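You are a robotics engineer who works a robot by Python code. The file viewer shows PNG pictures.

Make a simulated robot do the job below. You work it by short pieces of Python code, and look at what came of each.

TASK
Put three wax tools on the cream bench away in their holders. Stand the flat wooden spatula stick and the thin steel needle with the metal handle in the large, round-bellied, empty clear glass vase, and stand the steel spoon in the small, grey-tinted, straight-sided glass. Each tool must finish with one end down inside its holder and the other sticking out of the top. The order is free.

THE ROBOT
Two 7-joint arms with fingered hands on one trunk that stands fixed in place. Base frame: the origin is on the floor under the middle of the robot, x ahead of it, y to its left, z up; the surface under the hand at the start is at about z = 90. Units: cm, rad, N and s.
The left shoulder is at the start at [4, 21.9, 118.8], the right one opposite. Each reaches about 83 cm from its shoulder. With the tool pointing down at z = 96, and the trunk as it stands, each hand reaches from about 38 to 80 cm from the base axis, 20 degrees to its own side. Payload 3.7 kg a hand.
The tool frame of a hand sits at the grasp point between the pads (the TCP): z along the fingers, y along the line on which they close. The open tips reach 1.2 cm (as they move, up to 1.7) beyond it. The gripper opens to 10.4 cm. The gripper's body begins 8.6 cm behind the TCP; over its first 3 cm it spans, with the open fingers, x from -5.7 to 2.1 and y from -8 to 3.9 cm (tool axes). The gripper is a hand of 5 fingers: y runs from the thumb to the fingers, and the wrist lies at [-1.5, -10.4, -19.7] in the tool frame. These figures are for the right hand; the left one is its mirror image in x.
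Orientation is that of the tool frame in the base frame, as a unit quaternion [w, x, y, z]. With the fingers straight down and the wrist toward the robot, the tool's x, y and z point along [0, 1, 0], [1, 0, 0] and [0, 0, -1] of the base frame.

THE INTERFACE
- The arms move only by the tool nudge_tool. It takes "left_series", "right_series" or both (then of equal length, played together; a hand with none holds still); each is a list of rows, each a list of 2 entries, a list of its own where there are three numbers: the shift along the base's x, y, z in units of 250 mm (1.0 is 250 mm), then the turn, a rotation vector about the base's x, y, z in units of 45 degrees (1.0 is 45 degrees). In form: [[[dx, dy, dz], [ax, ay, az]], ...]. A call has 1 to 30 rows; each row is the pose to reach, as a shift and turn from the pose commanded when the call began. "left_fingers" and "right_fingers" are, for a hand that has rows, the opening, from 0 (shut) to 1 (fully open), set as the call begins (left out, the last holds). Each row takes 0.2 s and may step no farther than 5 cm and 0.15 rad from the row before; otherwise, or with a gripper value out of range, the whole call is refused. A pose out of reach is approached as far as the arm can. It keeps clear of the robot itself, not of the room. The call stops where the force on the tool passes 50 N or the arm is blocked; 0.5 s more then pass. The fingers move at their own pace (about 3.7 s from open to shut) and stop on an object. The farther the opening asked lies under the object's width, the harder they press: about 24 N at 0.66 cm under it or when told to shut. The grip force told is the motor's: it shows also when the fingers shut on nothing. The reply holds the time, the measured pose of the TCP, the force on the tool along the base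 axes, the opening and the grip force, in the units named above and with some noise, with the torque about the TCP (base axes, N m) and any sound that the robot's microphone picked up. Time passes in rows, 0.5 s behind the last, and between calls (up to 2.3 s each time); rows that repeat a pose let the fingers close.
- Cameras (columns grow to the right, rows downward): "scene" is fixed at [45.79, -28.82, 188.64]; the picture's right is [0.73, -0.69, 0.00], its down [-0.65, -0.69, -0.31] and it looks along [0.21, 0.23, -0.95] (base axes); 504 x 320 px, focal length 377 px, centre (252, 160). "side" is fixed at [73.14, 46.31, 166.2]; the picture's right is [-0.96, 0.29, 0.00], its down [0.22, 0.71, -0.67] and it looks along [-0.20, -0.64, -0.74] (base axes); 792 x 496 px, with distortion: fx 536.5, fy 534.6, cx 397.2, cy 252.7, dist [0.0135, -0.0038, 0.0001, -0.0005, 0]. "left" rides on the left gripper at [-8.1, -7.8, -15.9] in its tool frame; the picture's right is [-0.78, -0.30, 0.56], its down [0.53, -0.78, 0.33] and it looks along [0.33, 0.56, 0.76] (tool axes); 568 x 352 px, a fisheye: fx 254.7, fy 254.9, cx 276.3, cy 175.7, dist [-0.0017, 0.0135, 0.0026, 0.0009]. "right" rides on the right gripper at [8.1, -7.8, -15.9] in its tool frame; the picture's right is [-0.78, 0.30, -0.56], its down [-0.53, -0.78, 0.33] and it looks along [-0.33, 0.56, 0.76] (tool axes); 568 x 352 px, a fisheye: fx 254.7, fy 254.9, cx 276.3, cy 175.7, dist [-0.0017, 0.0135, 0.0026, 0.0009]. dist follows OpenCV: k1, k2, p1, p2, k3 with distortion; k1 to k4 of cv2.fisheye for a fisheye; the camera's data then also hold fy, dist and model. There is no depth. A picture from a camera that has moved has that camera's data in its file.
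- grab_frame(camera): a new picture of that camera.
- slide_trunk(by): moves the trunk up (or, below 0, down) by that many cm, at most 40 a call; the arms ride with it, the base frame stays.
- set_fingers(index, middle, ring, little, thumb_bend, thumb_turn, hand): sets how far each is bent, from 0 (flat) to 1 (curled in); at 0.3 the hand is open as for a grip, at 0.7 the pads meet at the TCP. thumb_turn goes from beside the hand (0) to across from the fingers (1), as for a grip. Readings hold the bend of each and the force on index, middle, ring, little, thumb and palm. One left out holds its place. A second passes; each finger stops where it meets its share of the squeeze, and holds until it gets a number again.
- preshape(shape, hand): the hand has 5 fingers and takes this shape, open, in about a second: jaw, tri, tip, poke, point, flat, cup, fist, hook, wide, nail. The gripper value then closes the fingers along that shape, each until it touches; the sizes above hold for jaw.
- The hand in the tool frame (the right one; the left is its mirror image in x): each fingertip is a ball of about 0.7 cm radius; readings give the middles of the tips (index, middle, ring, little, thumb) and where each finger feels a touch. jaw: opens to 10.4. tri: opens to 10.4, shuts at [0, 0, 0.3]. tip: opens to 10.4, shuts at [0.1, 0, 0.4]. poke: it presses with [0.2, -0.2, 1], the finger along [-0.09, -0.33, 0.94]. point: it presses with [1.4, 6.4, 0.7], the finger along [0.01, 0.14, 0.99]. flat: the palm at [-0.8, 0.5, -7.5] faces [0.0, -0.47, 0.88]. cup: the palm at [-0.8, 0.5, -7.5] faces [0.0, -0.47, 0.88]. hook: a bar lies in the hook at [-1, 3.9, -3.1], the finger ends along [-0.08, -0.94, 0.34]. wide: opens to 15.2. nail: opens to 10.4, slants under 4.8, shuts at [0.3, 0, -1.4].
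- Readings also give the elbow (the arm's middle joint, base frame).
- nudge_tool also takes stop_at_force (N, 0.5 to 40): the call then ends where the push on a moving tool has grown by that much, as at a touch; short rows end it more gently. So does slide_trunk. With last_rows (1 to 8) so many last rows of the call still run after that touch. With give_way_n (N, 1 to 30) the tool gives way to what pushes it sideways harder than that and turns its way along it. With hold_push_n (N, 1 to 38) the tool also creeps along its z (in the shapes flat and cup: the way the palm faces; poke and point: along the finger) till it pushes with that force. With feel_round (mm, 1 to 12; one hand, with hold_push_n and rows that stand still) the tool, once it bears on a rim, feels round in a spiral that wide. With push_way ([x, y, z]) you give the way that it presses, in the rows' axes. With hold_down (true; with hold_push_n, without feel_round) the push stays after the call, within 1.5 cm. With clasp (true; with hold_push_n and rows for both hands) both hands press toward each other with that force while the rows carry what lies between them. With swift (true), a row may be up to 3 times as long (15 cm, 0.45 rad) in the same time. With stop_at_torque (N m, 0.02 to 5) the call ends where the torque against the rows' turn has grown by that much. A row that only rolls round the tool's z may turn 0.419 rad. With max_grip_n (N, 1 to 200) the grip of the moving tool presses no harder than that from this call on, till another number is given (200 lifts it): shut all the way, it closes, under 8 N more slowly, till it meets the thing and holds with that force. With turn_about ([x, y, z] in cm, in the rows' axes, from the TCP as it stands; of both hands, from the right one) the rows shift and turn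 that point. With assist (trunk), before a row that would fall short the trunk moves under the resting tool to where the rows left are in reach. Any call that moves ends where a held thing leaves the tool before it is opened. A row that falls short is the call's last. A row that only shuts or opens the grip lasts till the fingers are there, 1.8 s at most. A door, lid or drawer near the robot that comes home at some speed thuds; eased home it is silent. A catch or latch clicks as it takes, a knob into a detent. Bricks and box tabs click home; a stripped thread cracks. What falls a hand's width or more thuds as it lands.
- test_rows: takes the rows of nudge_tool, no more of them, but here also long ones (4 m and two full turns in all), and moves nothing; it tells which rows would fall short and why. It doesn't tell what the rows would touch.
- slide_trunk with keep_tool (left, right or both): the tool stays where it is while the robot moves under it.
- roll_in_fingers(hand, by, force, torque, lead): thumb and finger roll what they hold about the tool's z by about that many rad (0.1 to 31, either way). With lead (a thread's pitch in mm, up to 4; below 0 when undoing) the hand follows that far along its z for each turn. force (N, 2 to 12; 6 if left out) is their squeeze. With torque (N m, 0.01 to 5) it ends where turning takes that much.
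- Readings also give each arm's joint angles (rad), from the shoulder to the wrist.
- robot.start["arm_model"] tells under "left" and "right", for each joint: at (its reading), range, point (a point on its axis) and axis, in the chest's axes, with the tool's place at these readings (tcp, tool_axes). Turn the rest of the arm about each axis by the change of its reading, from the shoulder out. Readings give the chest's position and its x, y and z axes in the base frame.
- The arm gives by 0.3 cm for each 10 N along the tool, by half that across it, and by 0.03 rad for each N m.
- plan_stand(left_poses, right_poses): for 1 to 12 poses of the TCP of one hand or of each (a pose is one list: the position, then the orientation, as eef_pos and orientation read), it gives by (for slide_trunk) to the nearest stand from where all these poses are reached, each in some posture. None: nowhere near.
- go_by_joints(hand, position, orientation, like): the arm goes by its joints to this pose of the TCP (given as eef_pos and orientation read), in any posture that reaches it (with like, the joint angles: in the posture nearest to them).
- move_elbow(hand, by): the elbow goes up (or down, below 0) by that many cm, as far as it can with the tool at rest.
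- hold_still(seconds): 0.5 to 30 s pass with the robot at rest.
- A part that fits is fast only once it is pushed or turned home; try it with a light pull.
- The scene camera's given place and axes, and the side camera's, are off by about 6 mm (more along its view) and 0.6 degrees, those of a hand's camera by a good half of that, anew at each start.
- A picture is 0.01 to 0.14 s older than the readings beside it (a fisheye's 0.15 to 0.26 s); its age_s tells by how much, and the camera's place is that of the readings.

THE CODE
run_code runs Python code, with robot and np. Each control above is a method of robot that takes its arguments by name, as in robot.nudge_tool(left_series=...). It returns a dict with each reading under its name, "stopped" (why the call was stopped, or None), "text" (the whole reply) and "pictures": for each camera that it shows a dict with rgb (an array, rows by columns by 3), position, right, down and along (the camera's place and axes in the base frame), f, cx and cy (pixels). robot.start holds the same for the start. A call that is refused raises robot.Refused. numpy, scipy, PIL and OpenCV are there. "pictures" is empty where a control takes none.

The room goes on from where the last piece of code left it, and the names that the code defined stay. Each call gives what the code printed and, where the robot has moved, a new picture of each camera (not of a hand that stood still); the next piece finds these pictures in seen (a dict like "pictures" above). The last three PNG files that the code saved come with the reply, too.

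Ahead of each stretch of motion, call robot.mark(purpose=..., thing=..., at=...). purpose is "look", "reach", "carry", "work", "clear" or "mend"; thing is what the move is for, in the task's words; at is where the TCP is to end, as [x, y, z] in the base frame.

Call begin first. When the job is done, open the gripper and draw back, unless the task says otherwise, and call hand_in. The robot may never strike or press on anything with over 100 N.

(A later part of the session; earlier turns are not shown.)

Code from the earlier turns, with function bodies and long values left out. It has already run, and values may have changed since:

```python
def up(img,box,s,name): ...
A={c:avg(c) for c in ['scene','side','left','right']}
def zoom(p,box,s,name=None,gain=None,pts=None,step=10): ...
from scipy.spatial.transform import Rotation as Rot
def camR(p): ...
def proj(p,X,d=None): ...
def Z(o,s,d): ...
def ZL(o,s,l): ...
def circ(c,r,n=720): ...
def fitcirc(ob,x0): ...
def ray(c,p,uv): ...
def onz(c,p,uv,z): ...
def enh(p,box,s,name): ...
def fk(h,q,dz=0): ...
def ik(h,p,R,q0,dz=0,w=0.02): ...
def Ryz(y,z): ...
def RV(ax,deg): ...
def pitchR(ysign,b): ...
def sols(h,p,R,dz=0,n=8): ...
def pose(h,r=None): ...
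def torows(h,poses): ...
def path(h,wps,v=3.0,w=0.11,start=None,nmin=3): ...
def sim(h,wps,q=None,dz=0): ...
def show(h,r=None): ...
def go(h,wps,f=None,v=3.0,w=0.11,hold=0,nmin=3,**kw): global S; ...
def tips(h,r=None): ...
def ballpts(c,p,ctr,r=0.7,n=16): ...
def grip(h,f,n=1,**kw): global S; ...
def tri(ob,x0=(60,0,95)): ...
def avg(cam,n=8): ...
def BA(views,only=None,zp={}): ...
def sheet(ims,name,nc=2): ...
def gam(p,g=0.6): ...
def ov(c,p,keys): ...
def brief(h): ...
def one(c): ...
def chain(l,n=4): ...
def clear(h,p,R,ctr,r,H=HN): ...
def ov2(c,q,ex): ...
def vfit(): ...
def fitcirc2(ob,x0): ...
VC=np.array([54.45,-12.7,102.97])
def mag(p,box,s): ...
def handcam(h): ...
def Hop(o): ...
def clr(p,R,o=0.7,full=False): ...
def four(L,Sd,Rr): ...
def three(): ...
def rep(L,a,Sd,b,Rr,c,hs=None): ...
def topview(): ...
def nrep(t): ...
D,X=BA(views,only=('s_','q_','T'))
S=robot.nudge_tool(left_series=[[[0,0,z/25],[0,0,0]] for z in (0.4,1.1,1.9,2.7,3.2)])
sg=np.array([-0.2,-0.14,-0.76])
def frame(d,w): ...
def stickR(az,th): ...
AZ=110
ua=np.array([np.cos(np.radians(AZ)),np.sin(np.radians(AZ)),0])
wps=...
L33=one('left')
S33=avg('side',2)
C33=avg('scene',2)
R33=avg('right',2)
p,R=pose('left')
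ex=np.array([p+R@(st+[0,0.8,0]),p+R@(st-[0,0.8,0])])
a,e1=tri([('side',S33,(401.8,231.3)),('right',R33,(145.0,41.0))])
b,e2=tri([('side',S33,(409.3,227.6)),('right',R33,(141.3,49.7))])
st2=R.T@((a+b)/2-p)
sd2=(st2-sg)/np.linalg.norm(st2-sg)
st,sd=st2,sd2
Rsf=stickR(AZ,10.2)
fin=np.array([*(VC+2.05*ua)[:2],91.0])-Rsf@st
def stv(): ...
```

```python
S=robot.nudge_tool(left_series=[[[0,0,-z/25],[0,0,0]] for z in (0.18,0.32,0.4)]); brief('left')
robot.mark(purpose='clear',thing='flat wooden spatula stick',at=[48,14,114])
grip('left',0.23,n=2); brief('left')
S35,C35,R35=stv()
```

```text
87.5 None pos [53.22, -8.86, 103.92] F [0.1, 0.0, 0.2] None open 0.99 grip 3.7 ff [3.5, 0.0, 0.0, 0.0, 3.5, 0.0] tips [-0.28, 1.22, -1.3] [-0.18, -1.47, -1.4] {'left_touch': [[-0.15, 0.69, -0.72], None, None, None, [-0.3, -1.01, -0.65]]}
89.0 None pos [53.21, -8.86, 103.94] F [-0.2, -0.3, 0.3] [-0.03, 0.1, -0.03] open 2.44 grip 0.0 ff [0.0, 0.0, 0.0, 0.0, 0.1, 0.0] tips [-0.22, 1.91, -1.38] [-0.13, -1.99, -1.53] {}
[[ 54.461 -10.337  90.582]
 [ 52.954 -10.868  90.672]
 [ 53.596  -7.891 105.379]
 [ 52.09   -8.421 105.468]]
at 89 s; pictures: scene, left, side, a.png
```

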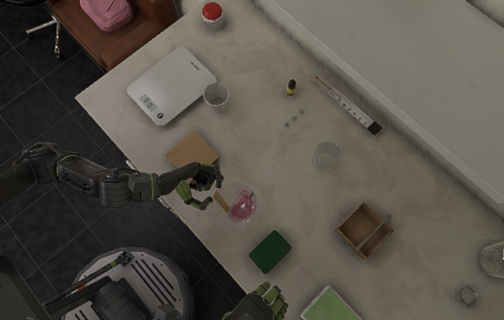

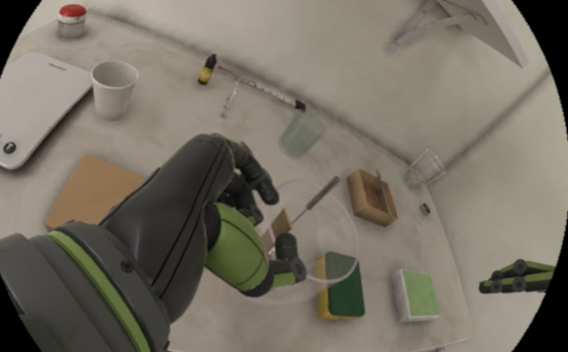

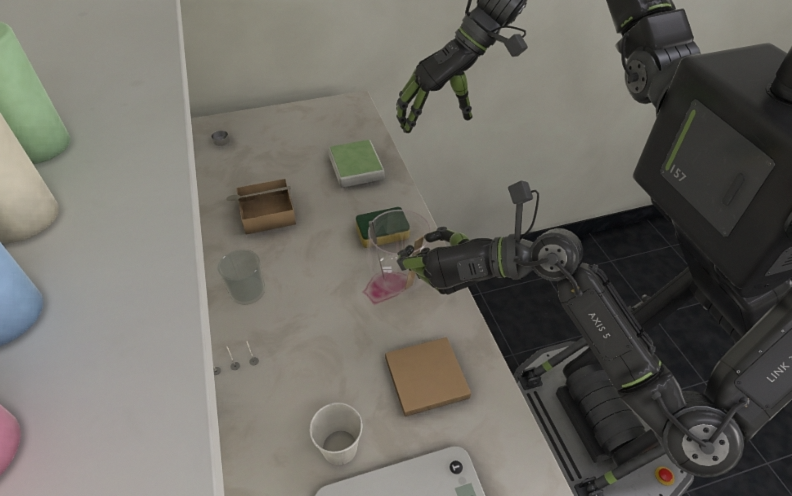

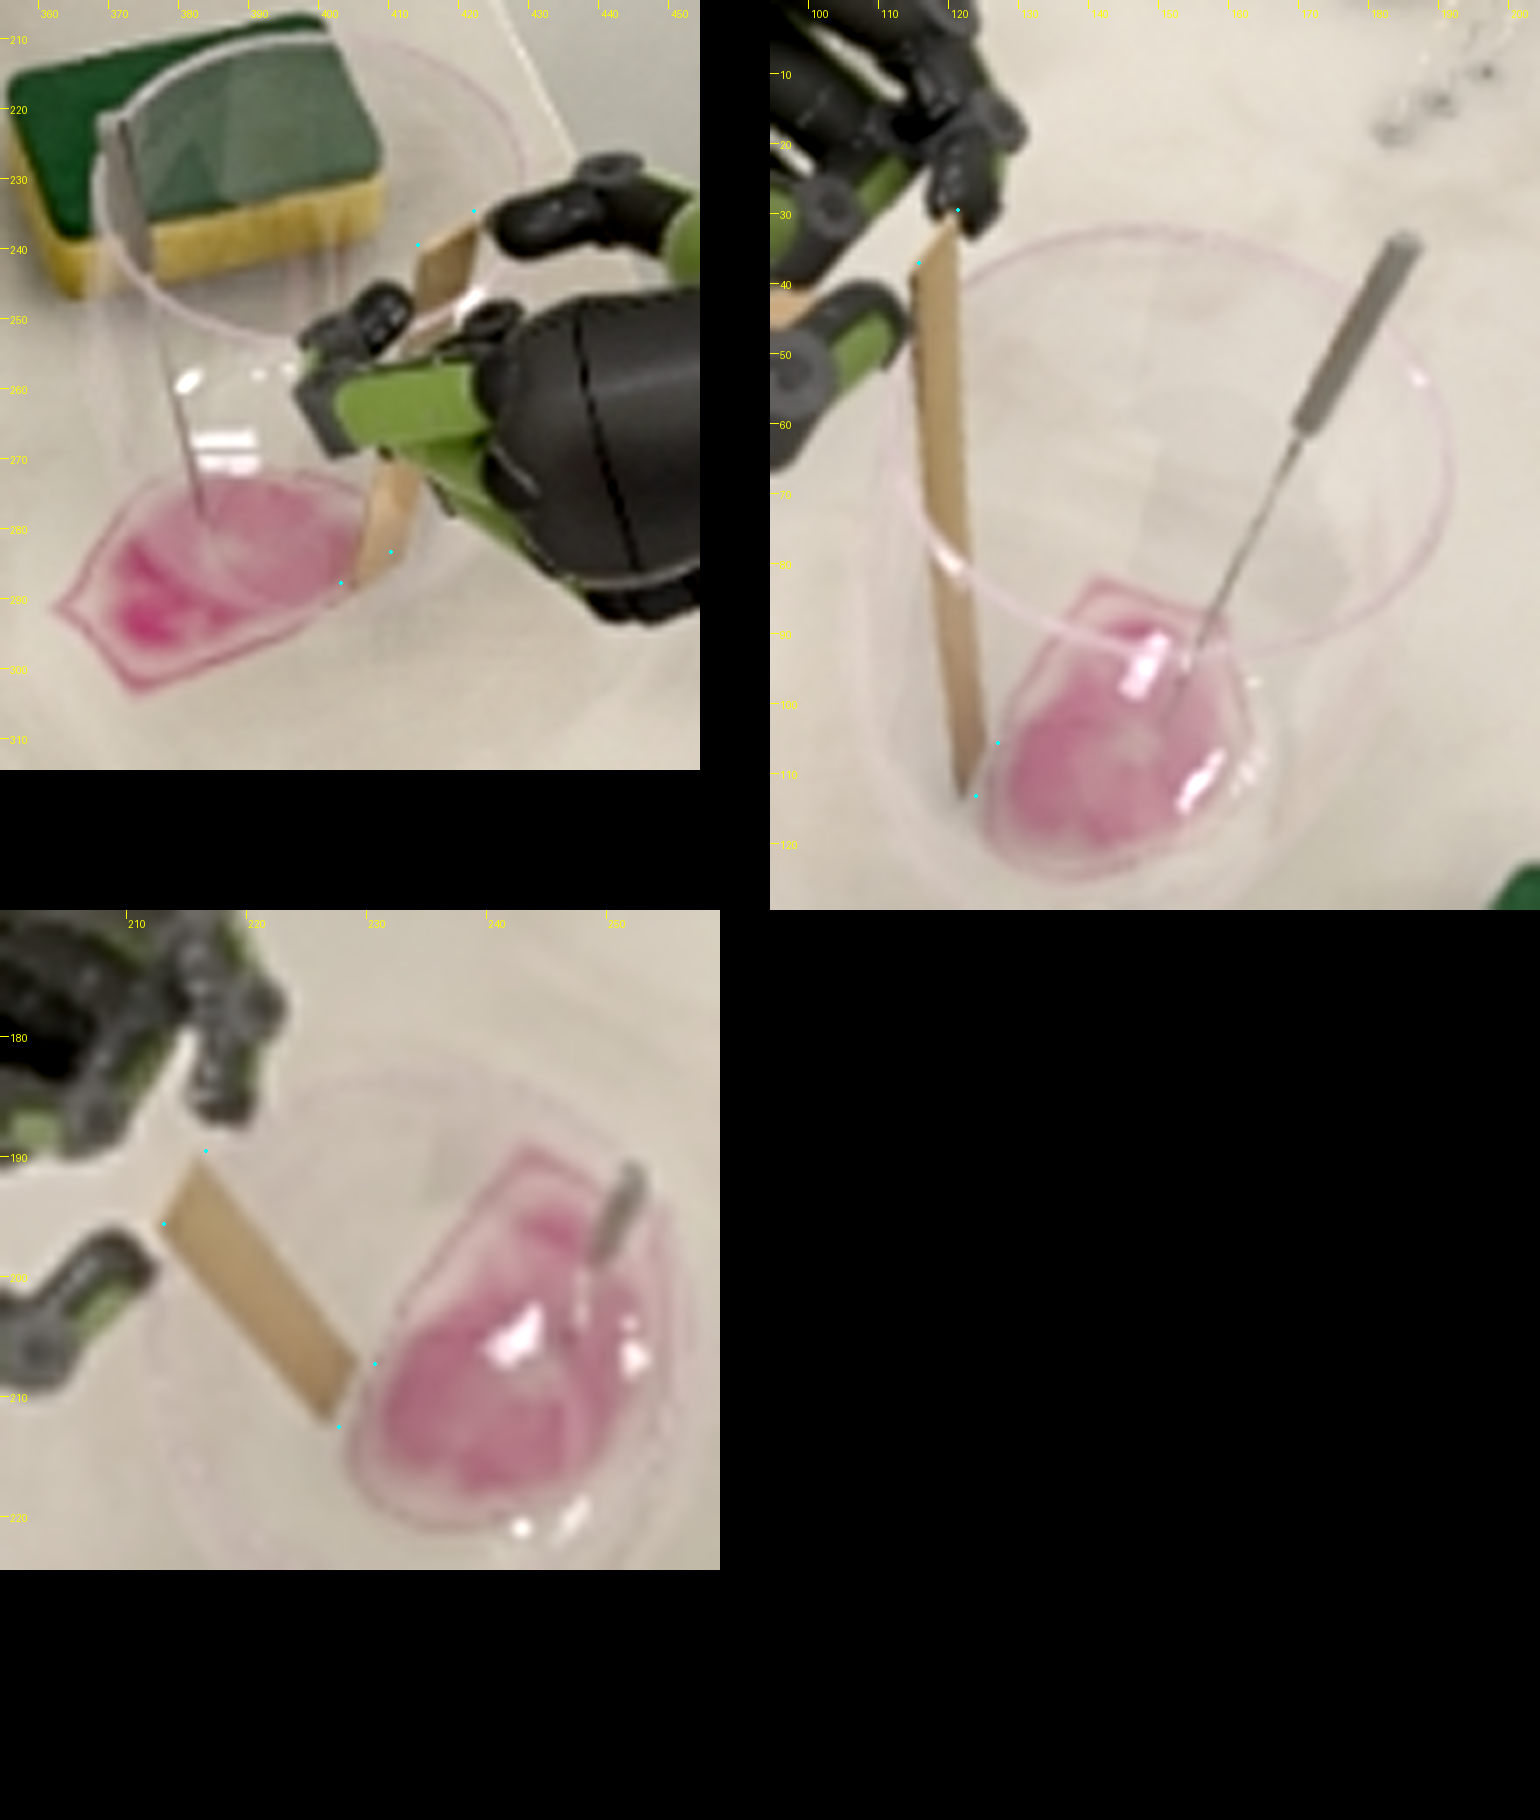

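```python
p,R=pose('left')
robot.mark(purpose='clear',thing='flat wooden spatula stick',at=[49,6,114])
go('left',[(p-3*R[:,2]+[0,0,0.8],R),([49,6,114],R)],f=1.0,v=1.8,max_grip_n=200); brief('left')
glass=fitcirc2([('scene',A['scene'],ZL((295,130),9,[(180,220),(295,101),(422,225),(310,333)])),
('left',A['left'],ZL((260,0),5,[(645,225),(735,166),(809,215),(720,280)])),
('side',A['side'],ZL((205,165),6,[(77,612),(225,508),(330,585),(180,695)]))],[80,-18,98,3])
GC=glass[:3]; print(X['sp_h'],X['sp_b'],[X[k].round(2) for k in('x_mm','x_mp','x_pm','x_pp')])
print('sponge',[onz('scene',A['scene'],(u/3-.5,v/3-.5),93.2).round(1) for u,v in((828,690),(876,742),(798,822),(746,765))])
Gr=np.array([0.2,-0.08,-0.75]); Rp=pitchR(-1,55); pg=np.array([73.2,-39.6,94.0]); pp_=pg-Rp@Gr
spt=Rp.T@(np.array([82.2,-39.6,94.0])-pp_); spd=Rp.T@np.array([1.,0,0])
res=[]
for yaw in range(-40,41,5):
  for th in (0,10,16):
    for az in (range(0,360,30) if th else [0]):
        Rk=RV([-np.sin(np.radians(az)),np.cos(np.radians(az)),0],th)@RV([0,0,1],180+yaw)@pitchR(-1,145)
        t=np.array([GC[0],GC[1],90.8])-Rk@spt
        wr=t+Rk@[-1.5,-10.4,-19.7]; cm=t+Rk@[8.6,-8.6,-17]
        dv=lambda q:np.hypot(max(np.linalg.norm(q[:2]-VC[:2])-5.7,0),max(q[2]-105.4,0))
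        cl=min(dv(cm)-3.2,dv(wr)-5.5,cm[2]-3.2-93.3); dist=np.linalg.norm(wr-[4.1,-21.8,118.8])
        if dist<59: res.append((round(cl,1),yaw,th,az,round(dist,1),wr.round(0),cm.round(0),round(clear('right',t,Rk,GC,3.4),1)))
res.sort(key=lambda r:-r[0])
for r in res[:12]: print(r)
for s in sols('right',pp_,Rp,n=12): print(s)
```

```text
92.1 None pos [48.92, 5.96, 114.0] F [0.1, -0.4, -0.2] None open 9.47 grip 0.0 ff [0.0, 0.1, 0.0, 0.0, 0.1, 0.1] tips [-0.01, 5.54, 0.39] [0.0, -5.86, 0.16] {}
[ 81.29 -18.31  97.32   3.47] 0.34
[ 69.442 -39.663  94.015] [ 82.225 -39.653  94.078] [array([ 69.99, -42.8 ,  93.81]), array([ 69.95, -32.93,  93.97]), array([ 79.89, -42.85,  93.82]), array([ 79.86, -33.06,  93.88])]
sponge [array([ 58.7, -22.7,  93.2]), array([ 58.6, -28.5,  93.2]), array([ 49.5, -28.6,  93.2]), array([ 49.5, -22.5,  93.2])]
(np.float64(2.7), -10, 10, 150, np.float64(58.7), array([ 62., -24., 110.]), array([ 60., -23., 100.]), np.float64(1.5))
(np.float64(2.3), -15, 10, 210, np.float64(58.6), array([ 62., -26., 109.]), array([ 60., -23.,  99.]), np.float64(1.6))
(np.float64(2.2), -10, 10, 180, np.float64(58.6), array([ 62., -26., 109.]), array([ 60., -24.,  99.]), np.float64(1.7))
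(np.float64(2.1), -20, 16, 240, np.float64(58.7), array([ 61., -28., 108.]), array([ 60., -22.,  99.]), np.float64(1.3))
(np.float64(2.1), 0, 16, 150, np.float64(58.8), array([ 62., -26., 109.]), array([ 61., -25.,  99.]), np.float64(1.2))
(np.float64(1.8), -5, 16, 150, np.float64(58.0), array([ 61., -25., 109.]), array([ 60., -24.,  98.]), np.float64(1.2))
(np.float64(1.7), -15, 10, 180, np.float64(58.0), array([ 61., -25., 109.]), array([ 60., -22.,  99.]), np.float64(1.6))
(np.float64(1.4), -10, 16, 120, np.float64(58.7), array([ 62., -21., 111.]), array([ 60., -21., 100.]), np.float64(1.2))
(np.float64(1.4), -10, 16, 150, np.float64(57.3), array([ 60., -23., 108.]), array([ 60., -22.,  98.]), np.float64(1.2))
(np.float64(1.1), -15, 10, 150, np.float64(58.1), array([ 62., -23., 110.]), array([ 60., -21.,  99.]), np.float64(1.5))
(np.float64(1.0), -20, 10, 210, np.float64(58.0), array([ 61., -25., 109.]), array([ 60., -21.,  99.]), np.float64(1.5))
(np.float64(0.8), -25, 16, 240, np.float64(58.1), array([ 61., -26., 108.]), array([ 60., -21.,  99.]), np.float64(1.3))
(array([ 1.23,  0.45, -1.09,  0.75, -2.83,  1.24, -0.99]), array([ 32., -34., 110.]), array([ 61., -29., 109.]))
(array([ 1.65, -0.12,  2.39,  0.75,  0.  ,  0.49, -1.14]), array([ 36., -19., 120.]), array([ 61., -29., 109.]))
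(array([ 1.12,  0.37, -0.71,  0.75,  0.02, -1.27,  2.01]), array([ 32., -32., 107.]), array([ 61., -29., 109.]))
(array([ 1.06,  0.  ,  0.36,  0.75, -0.87, -1.1 ,  1.61]), array([ 33., -23., 105.]), array([ 61., -29., 109.]))
(array([ 1.11, -0.09,  0.66,  0.75, -1.13, -1.  ,  1.54]), array([ 33., -20., 106.]), array([ 61., -29., 109.]))
(array([ 1.29,  0.47, -1.27,  0.75, -2.7 ,  1.22, -0.93]), array([ 32., -35., 111.]), array([ 61., -29., 109.]))
(array([ 1.41,  0.49, -1.63,  0.75, -2.44,  1.16, -0.82]), array([ 33., -35., 114.]), array([ 61., -29., 109.]))
(array([ 1.16, -0.15,  0.88,  0.75,  1.83,  0.92, -1.64]), array([ 34., -19., 107.]), array([ 61., -29., 109.]))
(array([ 1.05,  0.25, -0.3 ,  0.75, -0.31, -1.25,  1.85]), array([ 32., -29., 105.]), array([ 61., -29., 109.]))
at 93 s; pictures: scene, left, side
```

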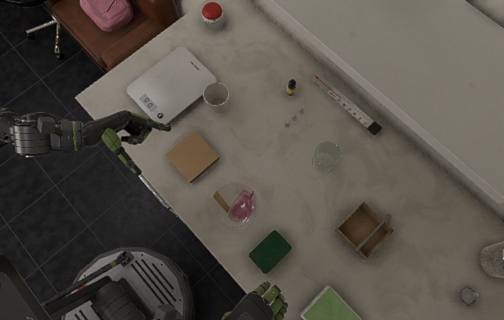

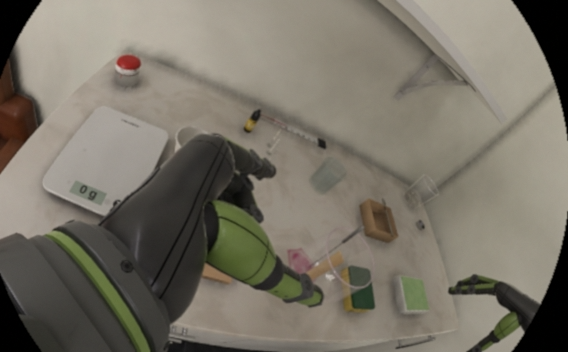

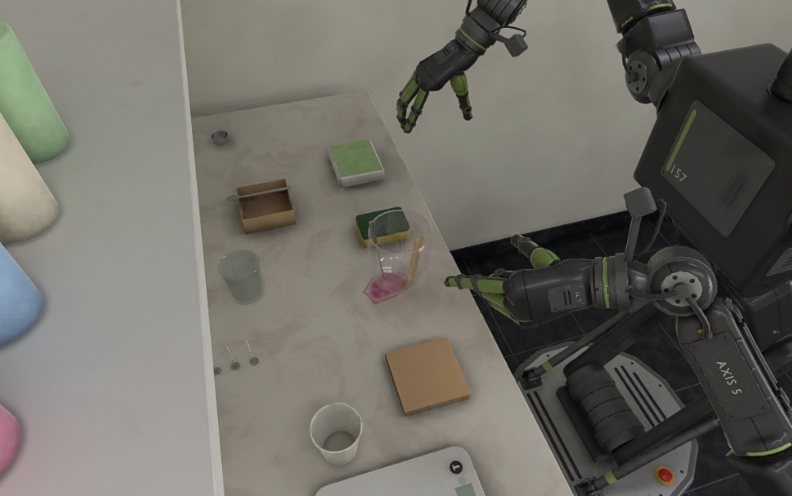

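```python
import inspect
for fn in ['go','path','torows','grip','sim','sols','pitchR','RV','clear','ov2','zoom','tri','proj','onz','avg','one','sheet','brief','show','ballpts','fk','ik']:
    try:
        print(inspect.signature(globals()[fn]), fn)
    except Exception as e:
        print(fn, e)
print(Gr,pg,pp_,spt,spd)
print(Rp)
print(pose('right'))
print(D.keys())
print({k:np.round(v,2) for k,v in X.items()})
```

```text
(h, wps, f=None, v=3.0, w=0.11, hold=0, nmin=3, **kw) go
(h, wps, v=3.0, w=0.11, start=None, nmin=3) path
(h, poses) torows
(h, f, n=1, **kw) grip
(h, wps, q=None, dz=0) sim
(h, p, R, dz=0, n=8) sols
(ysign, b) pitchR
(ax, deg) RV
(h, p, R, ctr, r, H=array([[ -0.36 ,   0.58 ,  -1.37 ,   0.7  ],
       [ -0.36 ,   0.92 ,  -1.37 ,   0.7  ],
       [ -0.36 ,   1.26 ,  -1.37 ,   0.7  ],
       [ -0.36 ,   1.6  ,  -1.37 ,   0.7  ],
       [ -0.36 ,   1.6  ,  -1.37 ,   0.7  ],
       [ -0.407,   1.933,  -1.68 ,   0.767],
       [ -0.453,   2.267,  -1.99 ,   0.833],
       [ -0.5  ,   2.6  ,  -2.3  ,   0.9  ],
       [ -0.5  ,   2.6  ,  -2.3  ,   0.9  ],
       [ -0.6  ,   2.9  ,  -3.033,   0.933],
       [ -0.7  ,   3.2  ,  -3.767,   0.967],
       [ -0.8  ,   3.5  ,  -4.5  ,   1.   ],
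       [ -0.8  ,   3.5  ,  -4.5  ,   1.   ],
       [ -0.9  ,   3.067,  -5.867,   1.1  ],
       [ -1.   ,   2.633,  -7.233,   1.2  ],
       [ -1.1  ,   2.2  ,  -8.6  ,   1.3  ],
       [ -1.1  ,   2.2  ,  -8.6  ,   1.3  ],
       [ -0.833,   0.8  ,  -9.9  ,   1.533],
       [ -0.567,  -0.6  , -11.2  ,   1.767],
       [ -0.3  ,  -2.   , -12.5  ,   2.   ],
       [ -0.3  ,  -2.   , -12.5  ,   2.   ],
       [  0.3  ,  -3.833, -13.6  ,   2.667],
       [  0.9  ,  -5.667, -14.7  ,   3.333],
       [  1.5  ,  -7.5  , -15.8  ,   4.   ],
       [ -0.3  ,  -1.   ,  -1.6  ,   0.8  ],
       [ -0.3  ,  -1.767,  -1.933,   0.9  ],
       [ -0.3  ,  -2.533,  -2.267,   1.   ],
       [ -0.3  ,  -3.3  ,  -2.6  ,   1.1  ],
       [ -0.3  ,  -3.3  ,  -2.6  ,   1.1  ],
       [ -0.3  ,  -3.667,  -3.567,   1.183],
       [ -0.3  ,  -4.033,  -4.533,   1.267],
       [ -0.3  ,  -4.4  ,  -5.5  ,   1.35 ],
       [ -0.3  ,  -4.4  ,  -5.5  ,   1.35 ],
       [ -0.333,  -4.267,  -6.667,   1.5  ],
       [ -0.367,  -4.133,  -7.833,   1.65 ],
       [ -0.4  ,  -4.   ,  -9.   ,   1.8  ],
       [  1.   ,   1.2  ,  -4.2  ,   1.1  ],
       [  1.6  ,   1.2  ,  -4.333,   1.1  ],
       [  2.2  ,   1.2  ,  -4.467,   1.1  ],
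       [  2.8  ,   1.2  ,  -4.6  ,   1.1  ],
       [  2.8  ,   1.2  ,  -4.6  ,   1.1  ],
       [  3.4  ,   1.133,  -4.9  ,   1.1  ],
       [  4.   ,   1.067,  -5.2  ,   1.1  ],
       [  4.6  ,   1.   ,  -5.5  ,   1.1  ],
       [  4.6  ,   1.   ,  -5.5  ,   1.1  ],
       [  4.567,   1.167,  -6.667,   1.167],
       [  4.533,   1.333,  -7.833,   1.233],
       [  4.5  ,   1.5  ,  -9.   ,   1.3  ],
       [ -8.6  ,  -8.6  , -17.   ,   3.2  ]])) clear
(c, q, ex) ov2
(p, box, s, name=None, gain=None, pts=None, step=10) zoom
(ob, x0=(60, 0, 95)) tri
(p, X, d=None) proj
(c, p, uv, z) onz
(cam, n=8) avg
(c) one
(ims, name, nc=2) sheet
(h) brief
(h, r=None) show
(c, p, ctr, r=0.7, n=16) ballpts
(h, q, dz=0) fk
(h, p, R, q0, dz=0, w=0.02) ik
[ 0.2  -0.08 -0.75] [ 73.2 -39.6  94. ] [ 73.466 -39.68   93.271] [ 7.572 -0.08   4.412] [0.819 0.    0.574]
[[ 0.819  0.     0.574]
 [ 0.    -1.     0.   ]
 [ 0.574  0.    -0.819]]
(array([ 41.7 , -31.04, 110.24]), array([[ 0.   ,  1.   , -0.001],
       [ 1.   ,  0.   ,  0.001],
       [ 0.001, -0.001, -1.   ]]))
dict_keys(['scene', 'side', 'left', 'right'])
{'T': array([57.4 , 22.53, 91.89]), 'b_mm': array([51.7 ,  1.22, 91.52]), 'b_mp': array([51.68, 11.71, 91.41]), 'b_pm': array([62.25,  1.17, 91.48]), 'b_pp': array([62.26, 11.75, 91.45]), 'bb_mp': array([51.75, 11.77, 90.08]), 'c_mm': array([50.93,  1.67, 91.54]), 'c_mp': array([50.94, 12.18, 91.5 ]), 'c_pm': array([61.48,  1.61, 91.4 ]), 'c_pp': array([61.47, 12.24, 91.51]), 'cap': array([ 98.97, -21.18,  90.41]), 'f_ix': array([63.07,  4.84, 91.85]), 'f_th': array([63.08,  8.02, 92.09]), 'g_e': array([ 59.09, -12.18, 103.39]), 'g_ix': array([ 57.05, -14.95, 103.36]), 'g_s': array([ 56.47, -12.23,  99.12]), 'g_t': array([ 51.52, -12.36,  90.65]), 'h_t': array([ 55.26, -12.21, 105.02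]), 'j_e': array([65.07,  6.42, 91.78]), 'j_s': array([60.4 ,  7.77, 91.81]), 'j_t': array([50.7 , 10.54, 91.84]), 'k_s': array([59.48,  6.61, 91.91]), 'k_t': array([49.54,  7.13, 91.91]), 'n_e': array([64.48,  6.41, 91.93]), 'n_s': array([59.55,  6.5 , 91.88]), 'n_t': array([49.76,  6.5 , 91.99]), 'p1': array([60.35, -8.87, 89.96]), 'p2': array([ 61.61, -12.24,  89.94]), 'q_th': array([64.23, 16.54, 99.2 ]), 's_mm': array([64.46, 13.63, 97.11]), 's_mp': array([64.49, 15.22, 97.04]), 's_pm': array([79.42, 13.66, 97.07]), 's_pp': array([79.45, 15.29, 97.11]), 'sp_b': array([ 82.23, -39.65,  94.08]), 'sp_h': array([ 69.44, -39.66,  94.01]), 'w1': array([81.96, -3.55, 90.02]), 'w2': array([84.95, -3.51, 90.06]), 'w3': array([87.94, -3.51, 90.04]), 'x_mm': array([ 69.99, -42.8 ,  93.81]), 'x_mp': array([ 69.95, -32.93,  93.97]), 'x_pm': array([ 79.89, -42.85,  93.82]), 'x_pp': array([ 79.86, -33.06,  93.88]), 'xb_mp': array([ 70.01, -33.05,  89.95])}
at 93 s; pictures: none, as the robot has not moved
```

```python
from PIL import Image
Pc={c:avg(c,6) for c in ['scene','side','right','left']}
Image.fromarray(gam(Pc['scene'])['rgb'] if isinstance(gam(Pc['scene']),dict) else gam(Pc['scene'])).resize((1008,640),Image.LANCZOS).save('a.png')
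Image.fromarray(np.asarray(Pc['side']['rgb']).astype(np.uint8)).save('b.png')
Image.fromarray(np.asarray(Pc['right']['rgb']).astype(np.uint8)).resize((1136,704),Image.LANCZOS).save('c.png')
print(robot.start['arm_model']['right'])
print(S['text'])
```

```text
{'at': [-0.05166, 2.1944, 0.15376, 2.20662, 1.62595, -0.79482, 0.8882], 'range': [[-1.15192, 2.96706], [-0.40143, 2.56563], [-2.56563, 2.56563], [0.03491, 2.51327], [-2.86234, 2.86234], [-2.00713, 2.00713], [-3.00197, 3.00197]], 'point': [[3.78, -14.95, 0.08], [3.78, -21.8, 0.09], [4.05, -29.52, 5.65], [6.68, -47.35, 18.76], [15.24, -43.36, 17.11], [30.8, -32.34, 11.4], [34.13, -32.34, 7.02]], 'axis': [[0.0, -1.0, 0.001], [-0.9988, 0.0001, 0.0497], [0.029, -0.8112, 0.5841], [-0.1131, 0.5779, 0.8082], [0.7819, 0.5537, -0.2865], [0.6184, -0.6305, 0.4691], [0.6041, -0.0003, -0.7969]], 'slides': [False, False, False, False, False, False, False], 'tcp': [41.3, -30.84, -8.29], 'tool_axes': [[-0.0001, 1.0, -0.0005], [1.0, 0.0001, 0.0029], [0.0029, -0.0005, -1.0]]}
time_s: 92.1
left_eef_pos: [48.92, 5.96, 114.0]
left_orientation: [0.431, 0.471, 0.693, -0.334]
left_force: [0.1, -0.4, -0.2]
left_ft_torque: [0.02, 0.02, -0.02]
left_opening: 9.47
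left_grasp_force: 0.0
left_shape: nail
left_bend: [0.32, 0.93, 0.95, 0.96, 0.34, 0.97]
left_finger forces: [0.0, 0.1, 0.0, 0.0, 0.1, 0.1]
left_fingertips: [[-0.01, 5.54, 0.39], [1.0, -0.45, -4.75], [2.55, -0.75, -5.43], [3.67, -0.78, -6.21], [0.0, -5.86, 0.16]]
left_joint angles: [0.857, 0.724, -0.614, 2.278, 0.716, -1.196, 1.932]
left_elbow: [23.9, 42.14, 103.74]
right_eef_pos: [41.7, -31.04, 110.24]
right_orientation: [-0.001, 0.707, 0.707, 0.0]
right_force: [-0.2, -0.9, -0.3]
right_ft_torque: [-0.01, -0.01, -0.03]
right_opening: 10.34
right_grasp_force: 0.1
right_shape: jaw
right_bend: [0.3, 0.3, 0.3, 0.3, 0.3, 0.97]
right_finger forces: [0.1, 0.0, 0.0, 0.0, 0.0, 0.0]
right_fingertips: [[0.64, 5.8, 0.25], [-1.15, 5.91, 0.37], [-2.79, 5.98, 0.07], [-4.33, 5.67, -1.82], [0.04, -5.87, 0.22]]
right_joint angles: [-0.058, 2.196, 0.155, 2.204, 1.627, -0.792, 0.888]
right_elbow: [6.8, -47.33, 137.72]
left joints allow a turn about the tool's z of: [6.283, -1.396]
trunk travel left (down, up): [-42.5, 4.6]
chest position: [0.14, -0.12, 118.82]
chest axes: [[1.0, 0.0, -0.0014], [0.0, 1.0, 0.0006], [0.0014, -0.0006, 1.0]]
at 109 s; pictures: a.png, b.png, c.png
```

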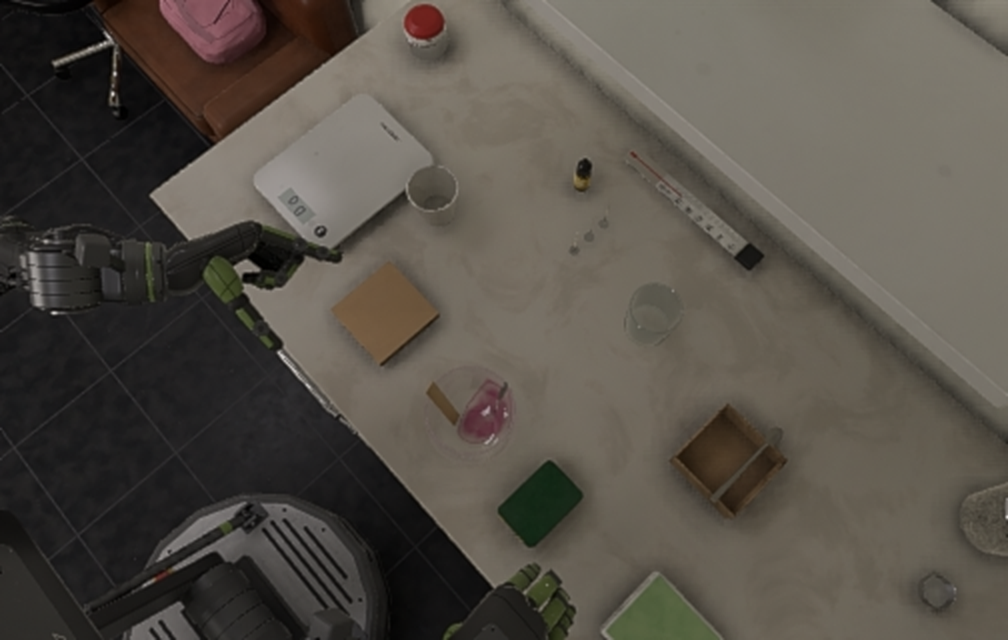

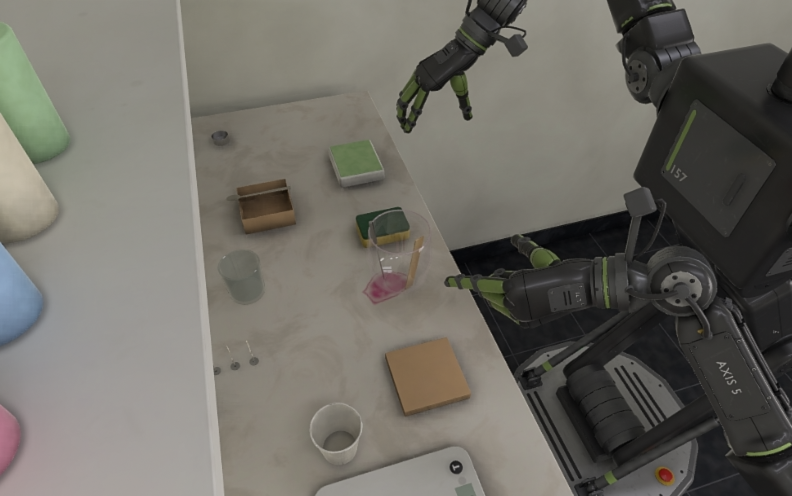

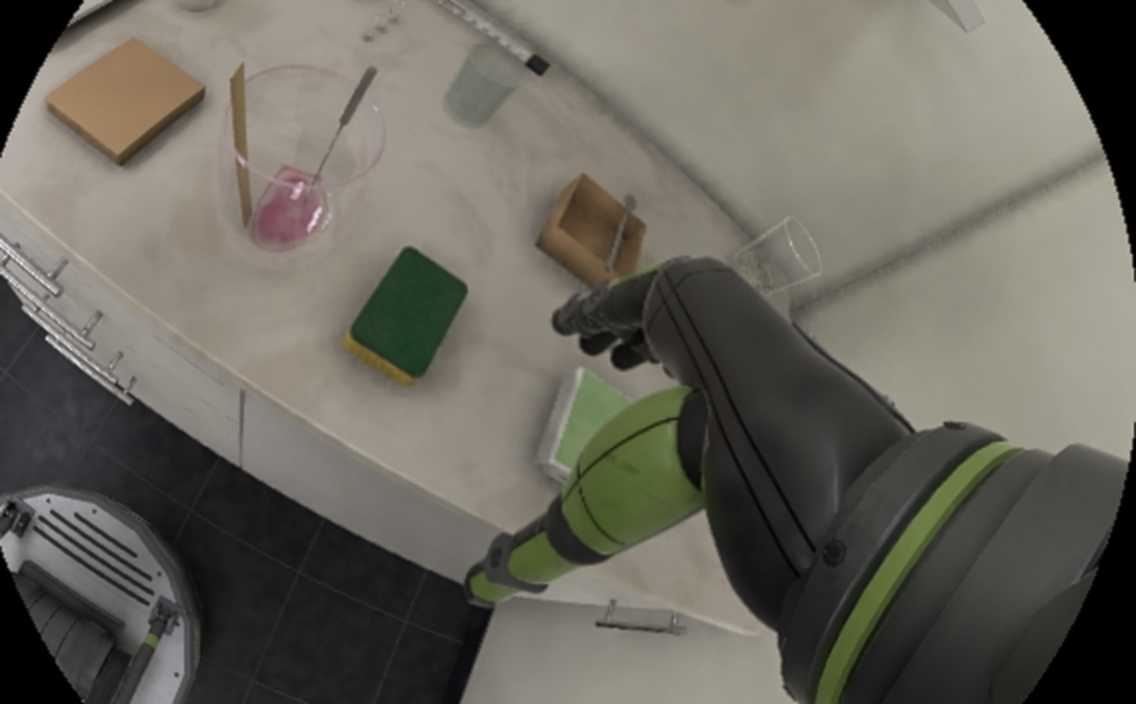

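```python
def Rplace(yaw,th,az): return RV([-np.sin(np.radians(az)),np.cos(np.radians(az)),0],th)@RV([0,0,1],180+yaw)@pitchR(-1,145)
q0=np.array(S['right_joint angles'])
ppre=pp_+np.array([-2.5,0,7.0])
for like in ([1.12,0.37,-0.71,0.75,0.02,-1.27,2.01],[1.2,0.8,-1.2,1.0,0.5,-1.2,2.0],[0.8,1.2,-1.0,1.0,1.0,-1.2,2.0]):
    q1,e=ik('right',ppre,Rp,np.array(like)); print('goal',q1.round(2),round(e,3),fk('right',q1)[2][3].round(0))
q1,e=ik('right',ppre,Rp,np.array([1.2,0.8,-1.2,1.0,0.5,-1.2,2.0]))
for s in np.linspace(0,1,11):
    p,R,J=fk('right',q0+(q1-q0)*s)
    print(round(s,1),p.round(1),'cam',(p+R@[8.1,-7.8,-15.9]).round(0),'wr',J[5].round(0),'elb',J[3].round(0))
Rk=Rplace(-10,10,165); pk=np.array([GC[0],GC[1],90.8])-Rk@spt
print(pk,Rk.round(2))
rv=Rot.from_matrix(Rk@Rp.T).as_rotvec(); print(np.degrees(np.linalg.norm(rv)),rv/np.linalg.norm(rv))
def quat(R): x=Rot.from_matrix(R).as_quat(); return [float(x[3]),*map(float,x[:3])]
print(robot.plan_stand(right_poses=[list(map(float,pp_))+quat(Rp),list(map(float,pk))+quat(Rk),list(map(float,pk+[0,0,8.5]))+quat(Rk)])['text'])
```

```text
goal [ 1.13  0.47 -0.67  1.04  0.07 -1.5   1.94] 0.0 [ 31. -35. 108.]
goal [ 1.33  0.6  -1.18  1.04  0.45 -1.44  2.17] 0.0 [ 31. -38. 113.]
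goal [ 1.33  0.6  -1.19  1.04  0.45 -1.44  2.17] 0.0 [ 31. -38. 113.]
0.0 [ 41.6 -30.8 110.2] cam [ 34. -23. 126.] wr [ 31. -32. 130.] elb [  7. -47. 137.]
0.1 [ 44.4 -37.9 111.7] cam [ 37. -30. 128.] wr [ 32. -39. 130.] elb [  5. -50. 133.]
0.2 [ 46.1 -44.3 111.2] cam [ 40. -37. 128.] wr [ 32. -44. 129.] elb [  4. -52. 128.]
0.3 [ 47.7 -49.3 108.8] cam [ 42. -43. 126.] wr [ 33. -48. 126.] elb [  4. -53. 123.]
0.4 [ 49.5 -52.4 105. ] cam [ 45. -47. 123.] wr [ 35. -51. 122.] elb [  6. -54. 119.]
0.5 [ 52.1 -53.3 100.9] cam [ 49. -49. 120.] wr [ 38. -51. 118.] elb [  9. -53. 115.]
0.6 [ 55.3 -52.4  97.2] cam [ 53. -49. 116.] wr [ 42. -49. 115.] elb [ 13. -51. 112.]
0.7 [ 59.1 -50.   94.8] cam [ 57. -47. 114.] wr [ 47. -46. 113.] elb [ 18. -49. 110.]
0.8 [ 63.2 -46.8  94.3] cam [ 62. -43. 113.] wr [ 51. -41. 112.] elb [ 22. -46. 110.]
0.9 [ 67.2 -43.3  96. ] cam [ 66. -38. 115.] wr [ 55. -36. 113.] elb [ 27. -42. 111.]
1.0 [ 71.  -39.7 100.3] cam [ 68. -32. 118.] wr [ 58. -29. 116.] elb [ 31. -38. 113.]
[ 80.551 -17.963  99.526] [[-0.42  0.17  0.89]
 [ 0.06  0.98 -0.16]
 [-0.91 -0.02 -0.42]]
174.18860647830198 [-0.763  0.072  0.642]
by: None
at 111 s; pictures: scene, side
```

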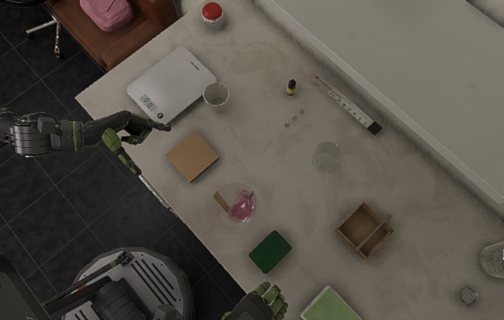

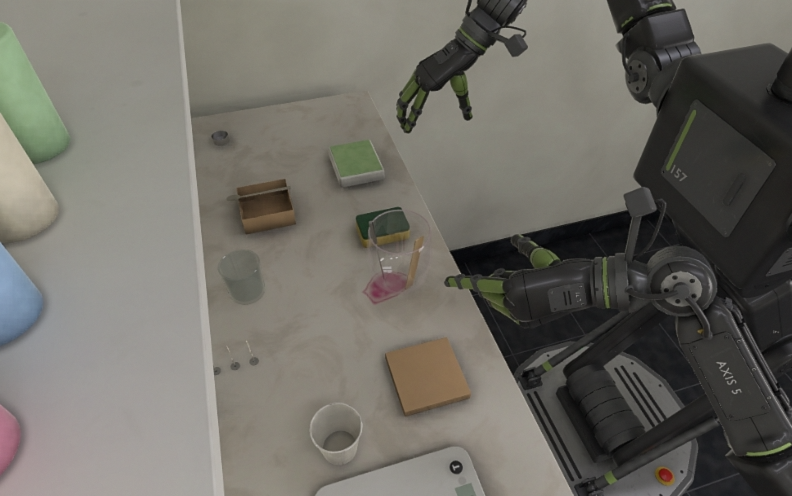

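```python
def ps(*L): 
    r=robot.plan_stand(right_poses=[list(map(float,p))+quat(R) for p,R in L]); return r['text']
print('pick',ps((pp_,Rp)))
print('place',ps((pk,Rk)))
print('above',ps((pk+[0,0,8.5],Rk)))
for s in sols('right',pk,Rk,n=12): print(s)
print()
for s in sols('right',pk+[0,0,8.5],Rk,n=12): print(s)
sh=fk('right',q0)[2][1]; print(sh)
p,R,J=fk('right',q0); print(R.T@(J[5]-p), R.T@(J[6]-p))
```

```text
pick by: -10.0
place by: -10.0
above by: 0.0
(array([ 1.6 ,  0.34, -2.18,  0.71,  0.44,  0.23,  0.23]), array([ 35., -31., 119.]), array([ 62., -25., 109.]))
(array([ 1.13, -0.14,  0.62,  0.71, -2.77,  0.92,  0.75]), array([ 33., -18., 107.]), array([ 62., -25., 109.]))
(array([ 1.1 , -0.09,  0.42,  0.71,  0.5 , -0.89, -2.3 ]), array([ 33., -20., 106.]), array([ 62., -25., 109.]))
(array([ 1.17,  0.3 , -0.79,  0.71, -1.74,  0.53,  1.22]), array([ 33., -30., 108.]), array([ 62., -25., 109.]))
(array([ 1.12,  0.24, -0.55,  0.71, -1.93,  0.61,  1.18]), array([ 33., -28., 107.]), array([ 62., -25., 109.]))
(array([ 1.07,  0.08, -0.06,  0.71, -2.29,  0.77,  1.03]), array([ 33., -24., 105.]), array([ 62., -25., 109.]))
(array([ 1.11,  0.22, -0.48,  0.71,  1.16, -0.64, -1.98]), array([ 33., -28., 106.]), array([ 62., -25., 109.]))
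(array([ 1.59,  0.35, -2.12,  0.71, -2.83, -0.22, -2.83]), array([ 34., -31., 118.]), array([ 62., -25., 109.]))
(array([ 1.09,  0.19, -0.39,  0.71,  1.09, -0.67, -2.  ]), array([ 33., -27., 106.]), array([ 62., -25., 109.]))
(array([ 1.08,  0.14, -0.24,  0.71,  0.98, -0.72, -2.05]), array([ 33., -26., 106.]), array([ 62., -25., 109.]))
(array([ 1.2 ,  0.33, -0.91,  0.71,  1.5 , -0.49, -1.91]), array([ 33., -31., 109.]), array([ 62., -25., 109.]))

(array([ 1.77,  0.37, -2.2 ,  0.79, -0.01,  0.24,  0.74]), array([ 34., -32., 124.]), array([ 62., -25., 118.]))
(array([ 1.23, -0.14,  0.53,  0.79, -2.83,  1.04,  0.94]), array([ 34., -18., 110.]), array([ 62., -25., 118.]))
(array([ 1.27, -0.2 ,  0.71,  0.79,  0.18, -1.06, -2.29]), array([ 34., -17., 111.]), array([ 62., -25., 118.]))
(array([ 1.39,  0.4 , -1.1 ,  0.79, -1.62,  0.54,  1.46]), array([ 34., -32., 114.]), array([ 62., -25., 118.]))
(array([ 1.25,  0.28, -0.61,  0.79, -2.  ,  0.73,  1.38]), array([ 34., -30., 111.]), array([ 62., -25., 118.]))
(array([ 1.18,  0.11, -0.12,  0.79, -2.36,  0.89,  1.22]), array([ 34., -25., 109.]), array([ 62., -25., 118.]))
(array([ 1.21,  0.22, -0.42,  0.79,  1.  , -0.8 , -1.81]), array([ 34., -28., 109.]), array([ 62., -25., 118.]))
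(array([ 1.81,  0.34, -2.33,  0.79, -2.83, -0.25, -2.61]), array([ 34., -31., 125.]), array([ 62., -25., 118.]))
(array([ 1.21,  0.22, -0.42,  0.79,  1.  , -0.8 , -1.81]), array([ 34., -28., 109.]), array([ 62., -25., 118.]))
(array([ 1.19,  0.17, -0.28,  0.79,  0.9 , -0.84, -1.86]), array([ 34., -27., 109.]), array([ 62., -25., 118.]))
(array([ 1.35,  0.38, -0.98,  0.79,  1.42, -0.59, -1.69]), array([ 34., -32., 113.]), array([ 62., -25., 118.]))
[  4.06  -21.83  118.801]
[ -1.509 -10.443 -19.72 ] [ -1.507  -7.126 -15.33 ]
at 114 s; pictures: scene, side
```

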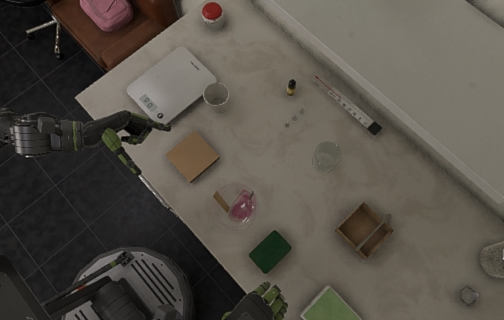

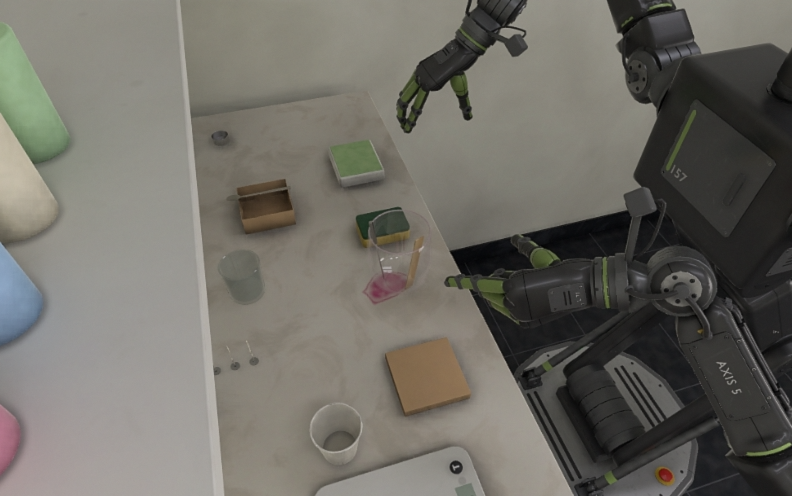

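```python
Wt=np.array([-1.509,-10.443,-19.72])
def tr(L,h='right'):
    return robot.test_rows(**{h+'_series':torows(h,L)})['text']
p0,R0=pose('right')
L=[]
for d in (45,52,56,57,58,59,60,60.6):
    u=np.array([57,-7.3,-0.0]); u/=np.linalg.norm(u)
    L.append((sh+u*d-R0@Wt,R0))
print(tr(L))
print(tr([(ppre+[-3,0,3],Rp),(ppre,Rp),(pp_,Rp)]))
```

```text
right hand would fall short: row 3, 4, 5, 6, 7, 8 (row 3: joint 1, 2 at its end (1 is at the shoulder); short by 3.9 cm and 0.0 rad; another posture of the arm reaches the last pose; with assist the robot looks for a place from which the rows are in reach)
right fingertips at the last pose, as now bent (base frame): [[80.3, -27.3, 98.9], [80.4, -29.0, 98.8], [80.4, -30.7, 99.2], [80.2, -32.2, 101.1], [68.6, -27.9, 99.0]]
right hand would fall short: row 2, 3 (row 2: joint 1, 2 at its end (1 is at the shoulder); short by 3.7 cm and 0.0 rad; another posture of the arm reaches the last pose; with assist the robot looks for a place from which the rows are in reach)
right fingertips at the last pose, as now bent (base frame): [[74.0, -45.4, 93.5], [72.7, -45.5, 92.4], [71.1, -45.5, 91.8], [68.8, -45.3, 92.5], [73.5, -33.7, 93.2]]
at 117 s; pictures: scene, side
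```

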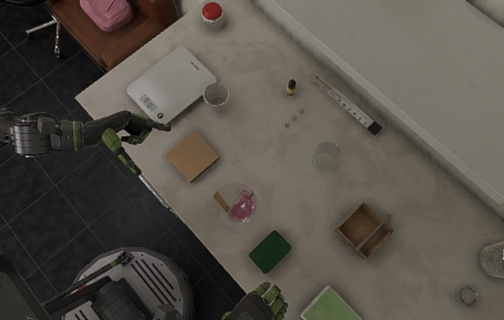

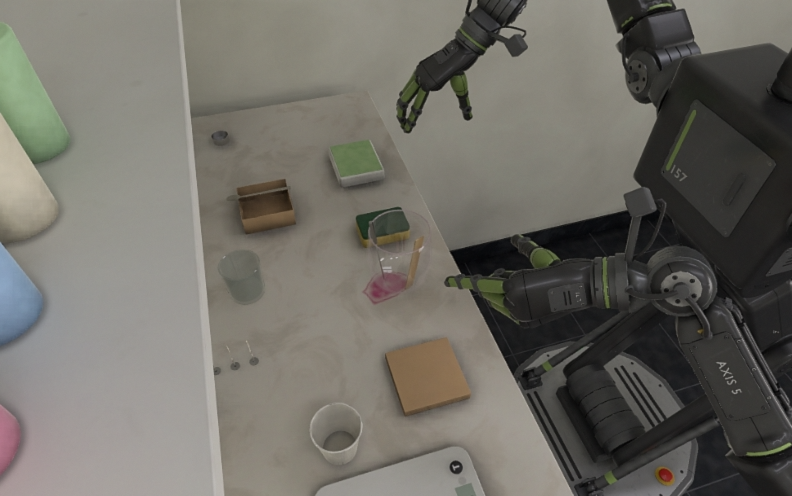

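```python
ppre=np.array([66.5,-39.7,106.0])
q1,e=ik('right',ppre,Rp,np.array([1.1,0.7,-0.9,1.3,0.3,-1.5,2.0])); print(q1.round(2),e)
for s in np.linspace(0,1,11):
    p,R,J=fk('right',q0+(q1-q0)*s)
    print(round(s,1),p.round(1),'cam',(p+R@[8.1,-7.8,-15.9]).round(0),'wr',J[5].round(0),'elb',J[3].round(0))
def sim2(st,wps,q,h='right',every=1):
    cam=np.array([8.1,-7.8,-15.9]); P=path(h,wps,start=st)
    for i,(p,R) in enumerate(P):
        q,e=ik(h,p,R,q); J=fk(h,q)[2]
        if i%every==0 or i==len(P)-1: print(i,p.round(1),q.round(2),'e',round(e,2),'elb',J[3].round(0),'wr',J[5].round(0),'cam',(p+R@cam).round(0),'bowl',(p+R@spt).round(0))
    return q
qp=sim2((ppre,Rp),[(pp_+[-0.3,0,2],Rp),(pp_,Rp)],q1,every=2)
```

```text
[ 1.22  0.67 -0.86  1.33  0.31 -1.7   2.03] 5.130846572538801e-06
0.0 [ 41.6 -30.8 110.2] cam [ 34. -23. 126.] wr [ 31. -32. 130.] elb [  7. -47. 137.]
0.1 [ 43.9 -37.  111.8] cam [ 36. -28. 128.] wr [ 31. -37. 130.] elb [  5. -50. 133.]
0.2 [ 45.4 -42.7 112. ] cam [ 39. -34. 128.] wr [ 32. -42. 130.] elb [  4. -52. 129.]
0.3 [ 46.7 -47.3 110.7] cam [ 41. -39. 127.] wr [ 32. -45. 128.] elb [  4. -53. 124.]
0.4 [ 48.3 -50.4 108.4] cam [ 44. -43. 126.] wr [ 34. -47. 125.] elb [  6. -54. 120.]
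0.5 [ 50.5 -51.9 105.8] cam [ 47. -45. 124.] wr [ 36. -48. 123.] elb [  8. -53. 116.]
0.6 [ 53.3 -51.8 103.3] cam [ 50. -46. 122.] wr [ 40. -47. 120.] elb [ 12. -52. 112.]
0.7 [ 56.5 -50.2 101.7] cam [ 54. -44. 120.] wr [ 43. -45. 119.] elb [ 16. -50. 110.]
0.8 [ 60.  -47.4 101.4] cam [ 58. -42. 120.] wr [ 47. -41. 119.] elb [ 20. -47. 109.]
0.9 [ 63.5 -43.8 102.8] cam [ 61. -37. 121.] wr [ 51. -35. 119.] elb [ 25. -44. 110.]
1.0 [ 66.5 -39.7 106. ] cam [ 64. -32. 124.] wr [ 54. -29. 121.] elb [ 29. -40. 111.]
0 [ 67.3 -39.7 105.3] [ 1.22  0.65 -0.87  1.28  0.3  -1.66  2.03] e 0.0 elb [ 29. -40. 111.] wr [ 55. -29. 121.] cam [ 65. -32. 123.] bowl [ 76. -40. 106.]
2 [ 70.6 -39.7 101.3] [ 1.22  0.56 -0.9   1.07  0.26 -1.51  2.04] e 0.0 elb [ 31. -37. 110.] wr [ 58. -29. 117.] cam [ 68. -32. 119.] bowl [ 79. -40. 102.]
4 [ 73.  -39.7  96.1] [ 1.2   0.46 -0.93  0.84  0.22 -1.34  2.08] e 0.0 elb [ 32. -35. 109.] wr [ 60. -29. 111.] cam [ 70. -32. 114.] bowl [ 82. -40.  97.]
6 [ 73.5 -39.7  93.3] [ 1.18  0.42 -0.94  0.75  0.2  -1.26  2.1 ] e 0.0 elb [ 32. -33. 109.] wr [ 61. -29. 109.] cam [ 71. -32. 111.] bowl [ 82. -40.  94.]
at 117 s; pictures: none, as the robot has not moved
```

```python
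robot.mark(purpose='reach',thing='steel spoon',at=[float(v) for v in pp_])
S=robot.preshape(shape='nail',hand='right')
S=robot.go_by_joints(hand='right',position=list(map(float,ppre)),orientation=quat(Rp),like=list(map(float,q1)))
print(S['text'])
print(tr([(pp_+[-0.3,0,2],Rp),(pp_,Rp)]))
```

```text
time_s: 123.8
left_eef_pos: [48.96, 6.01, 113.99]
left_orientation: [0.431, 0.471, 0.693, -0.335]
left_force: [0.7, -0.1, 0.0]
left_ft_torque: [-0.01, 0.0, -0.02]
left_opening: 9.47
left_grasp_force: 0.1
left_shape: nail
left_bend: [0.32, 0.93, 0.95, 0.96, 0.34, 0.97]
left_finger forces: [0.0, 0.0, 0.0, 0.1, 0.0, 0.1]
left_fingertips: [[-0.01, 5.54, 0.39], [1.0, -0.45, -4.75], [2.55, -0.75, -5.43], [3.67, -0.78, -6.21], [0.0, -5.86, 0.16]]
left_joint angles: [0.866, 0.735, -0.625, 2.283, 0.717, -1.189, 1.943]
left_elbow: [23.94, 42.19, 104.31]
right_eef_pos: [66.5, -39.65, 106.02]
right_orientation: [0.0, 0.955, 0.001, 0.297]
right_force: [-0.2, 0.6, -0.8]
right_ft_torque: [-0.02, -0.02, -0.01]
right_opening: 10.42
right_grasp_force: 0.1
right_shape: nail
right_bend: [0.3, 0.93, 0.95, 0.96, 0.3, 0.97]
right_finger forces: [0.0, 0.0, 0.0, 0.1, 0.0, 0.0]
right_fingertips: [[0.0, 5.84, 0.19], [-0.83, -0.4, -4.65], [-2.47, -0.73, -5.52], [-3.61, -0.81, -6.17], [-0.03, -6.02, 0.21]]
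right_joint angles: [1.19, 0.649, -0.798, 1.339, 0.267, -1.716, 1.995]
right_elbow: [28.5, -40.03, 110.55]
trunk travel left (down, up): [-42.5, 4.6]
chest position: [0.3, -0.14, 118.75]
chest axes: [[1.0, 0.0, -0.0027], [0.0, 1.0, 0.0003], [0.0027, -0.0003, 1.0]]
every row is in reach
right fingertips at the last pose, as now bent (base frame): [[73.6, -45.5, 93.1], [70.0, -39.3, 96.6], [68.2, -39.0, 96.3], [66.9, -38.9, 96.2], [73.6, -33.7, 93.1]]
at 125 s; pictures: scene, right, side
```

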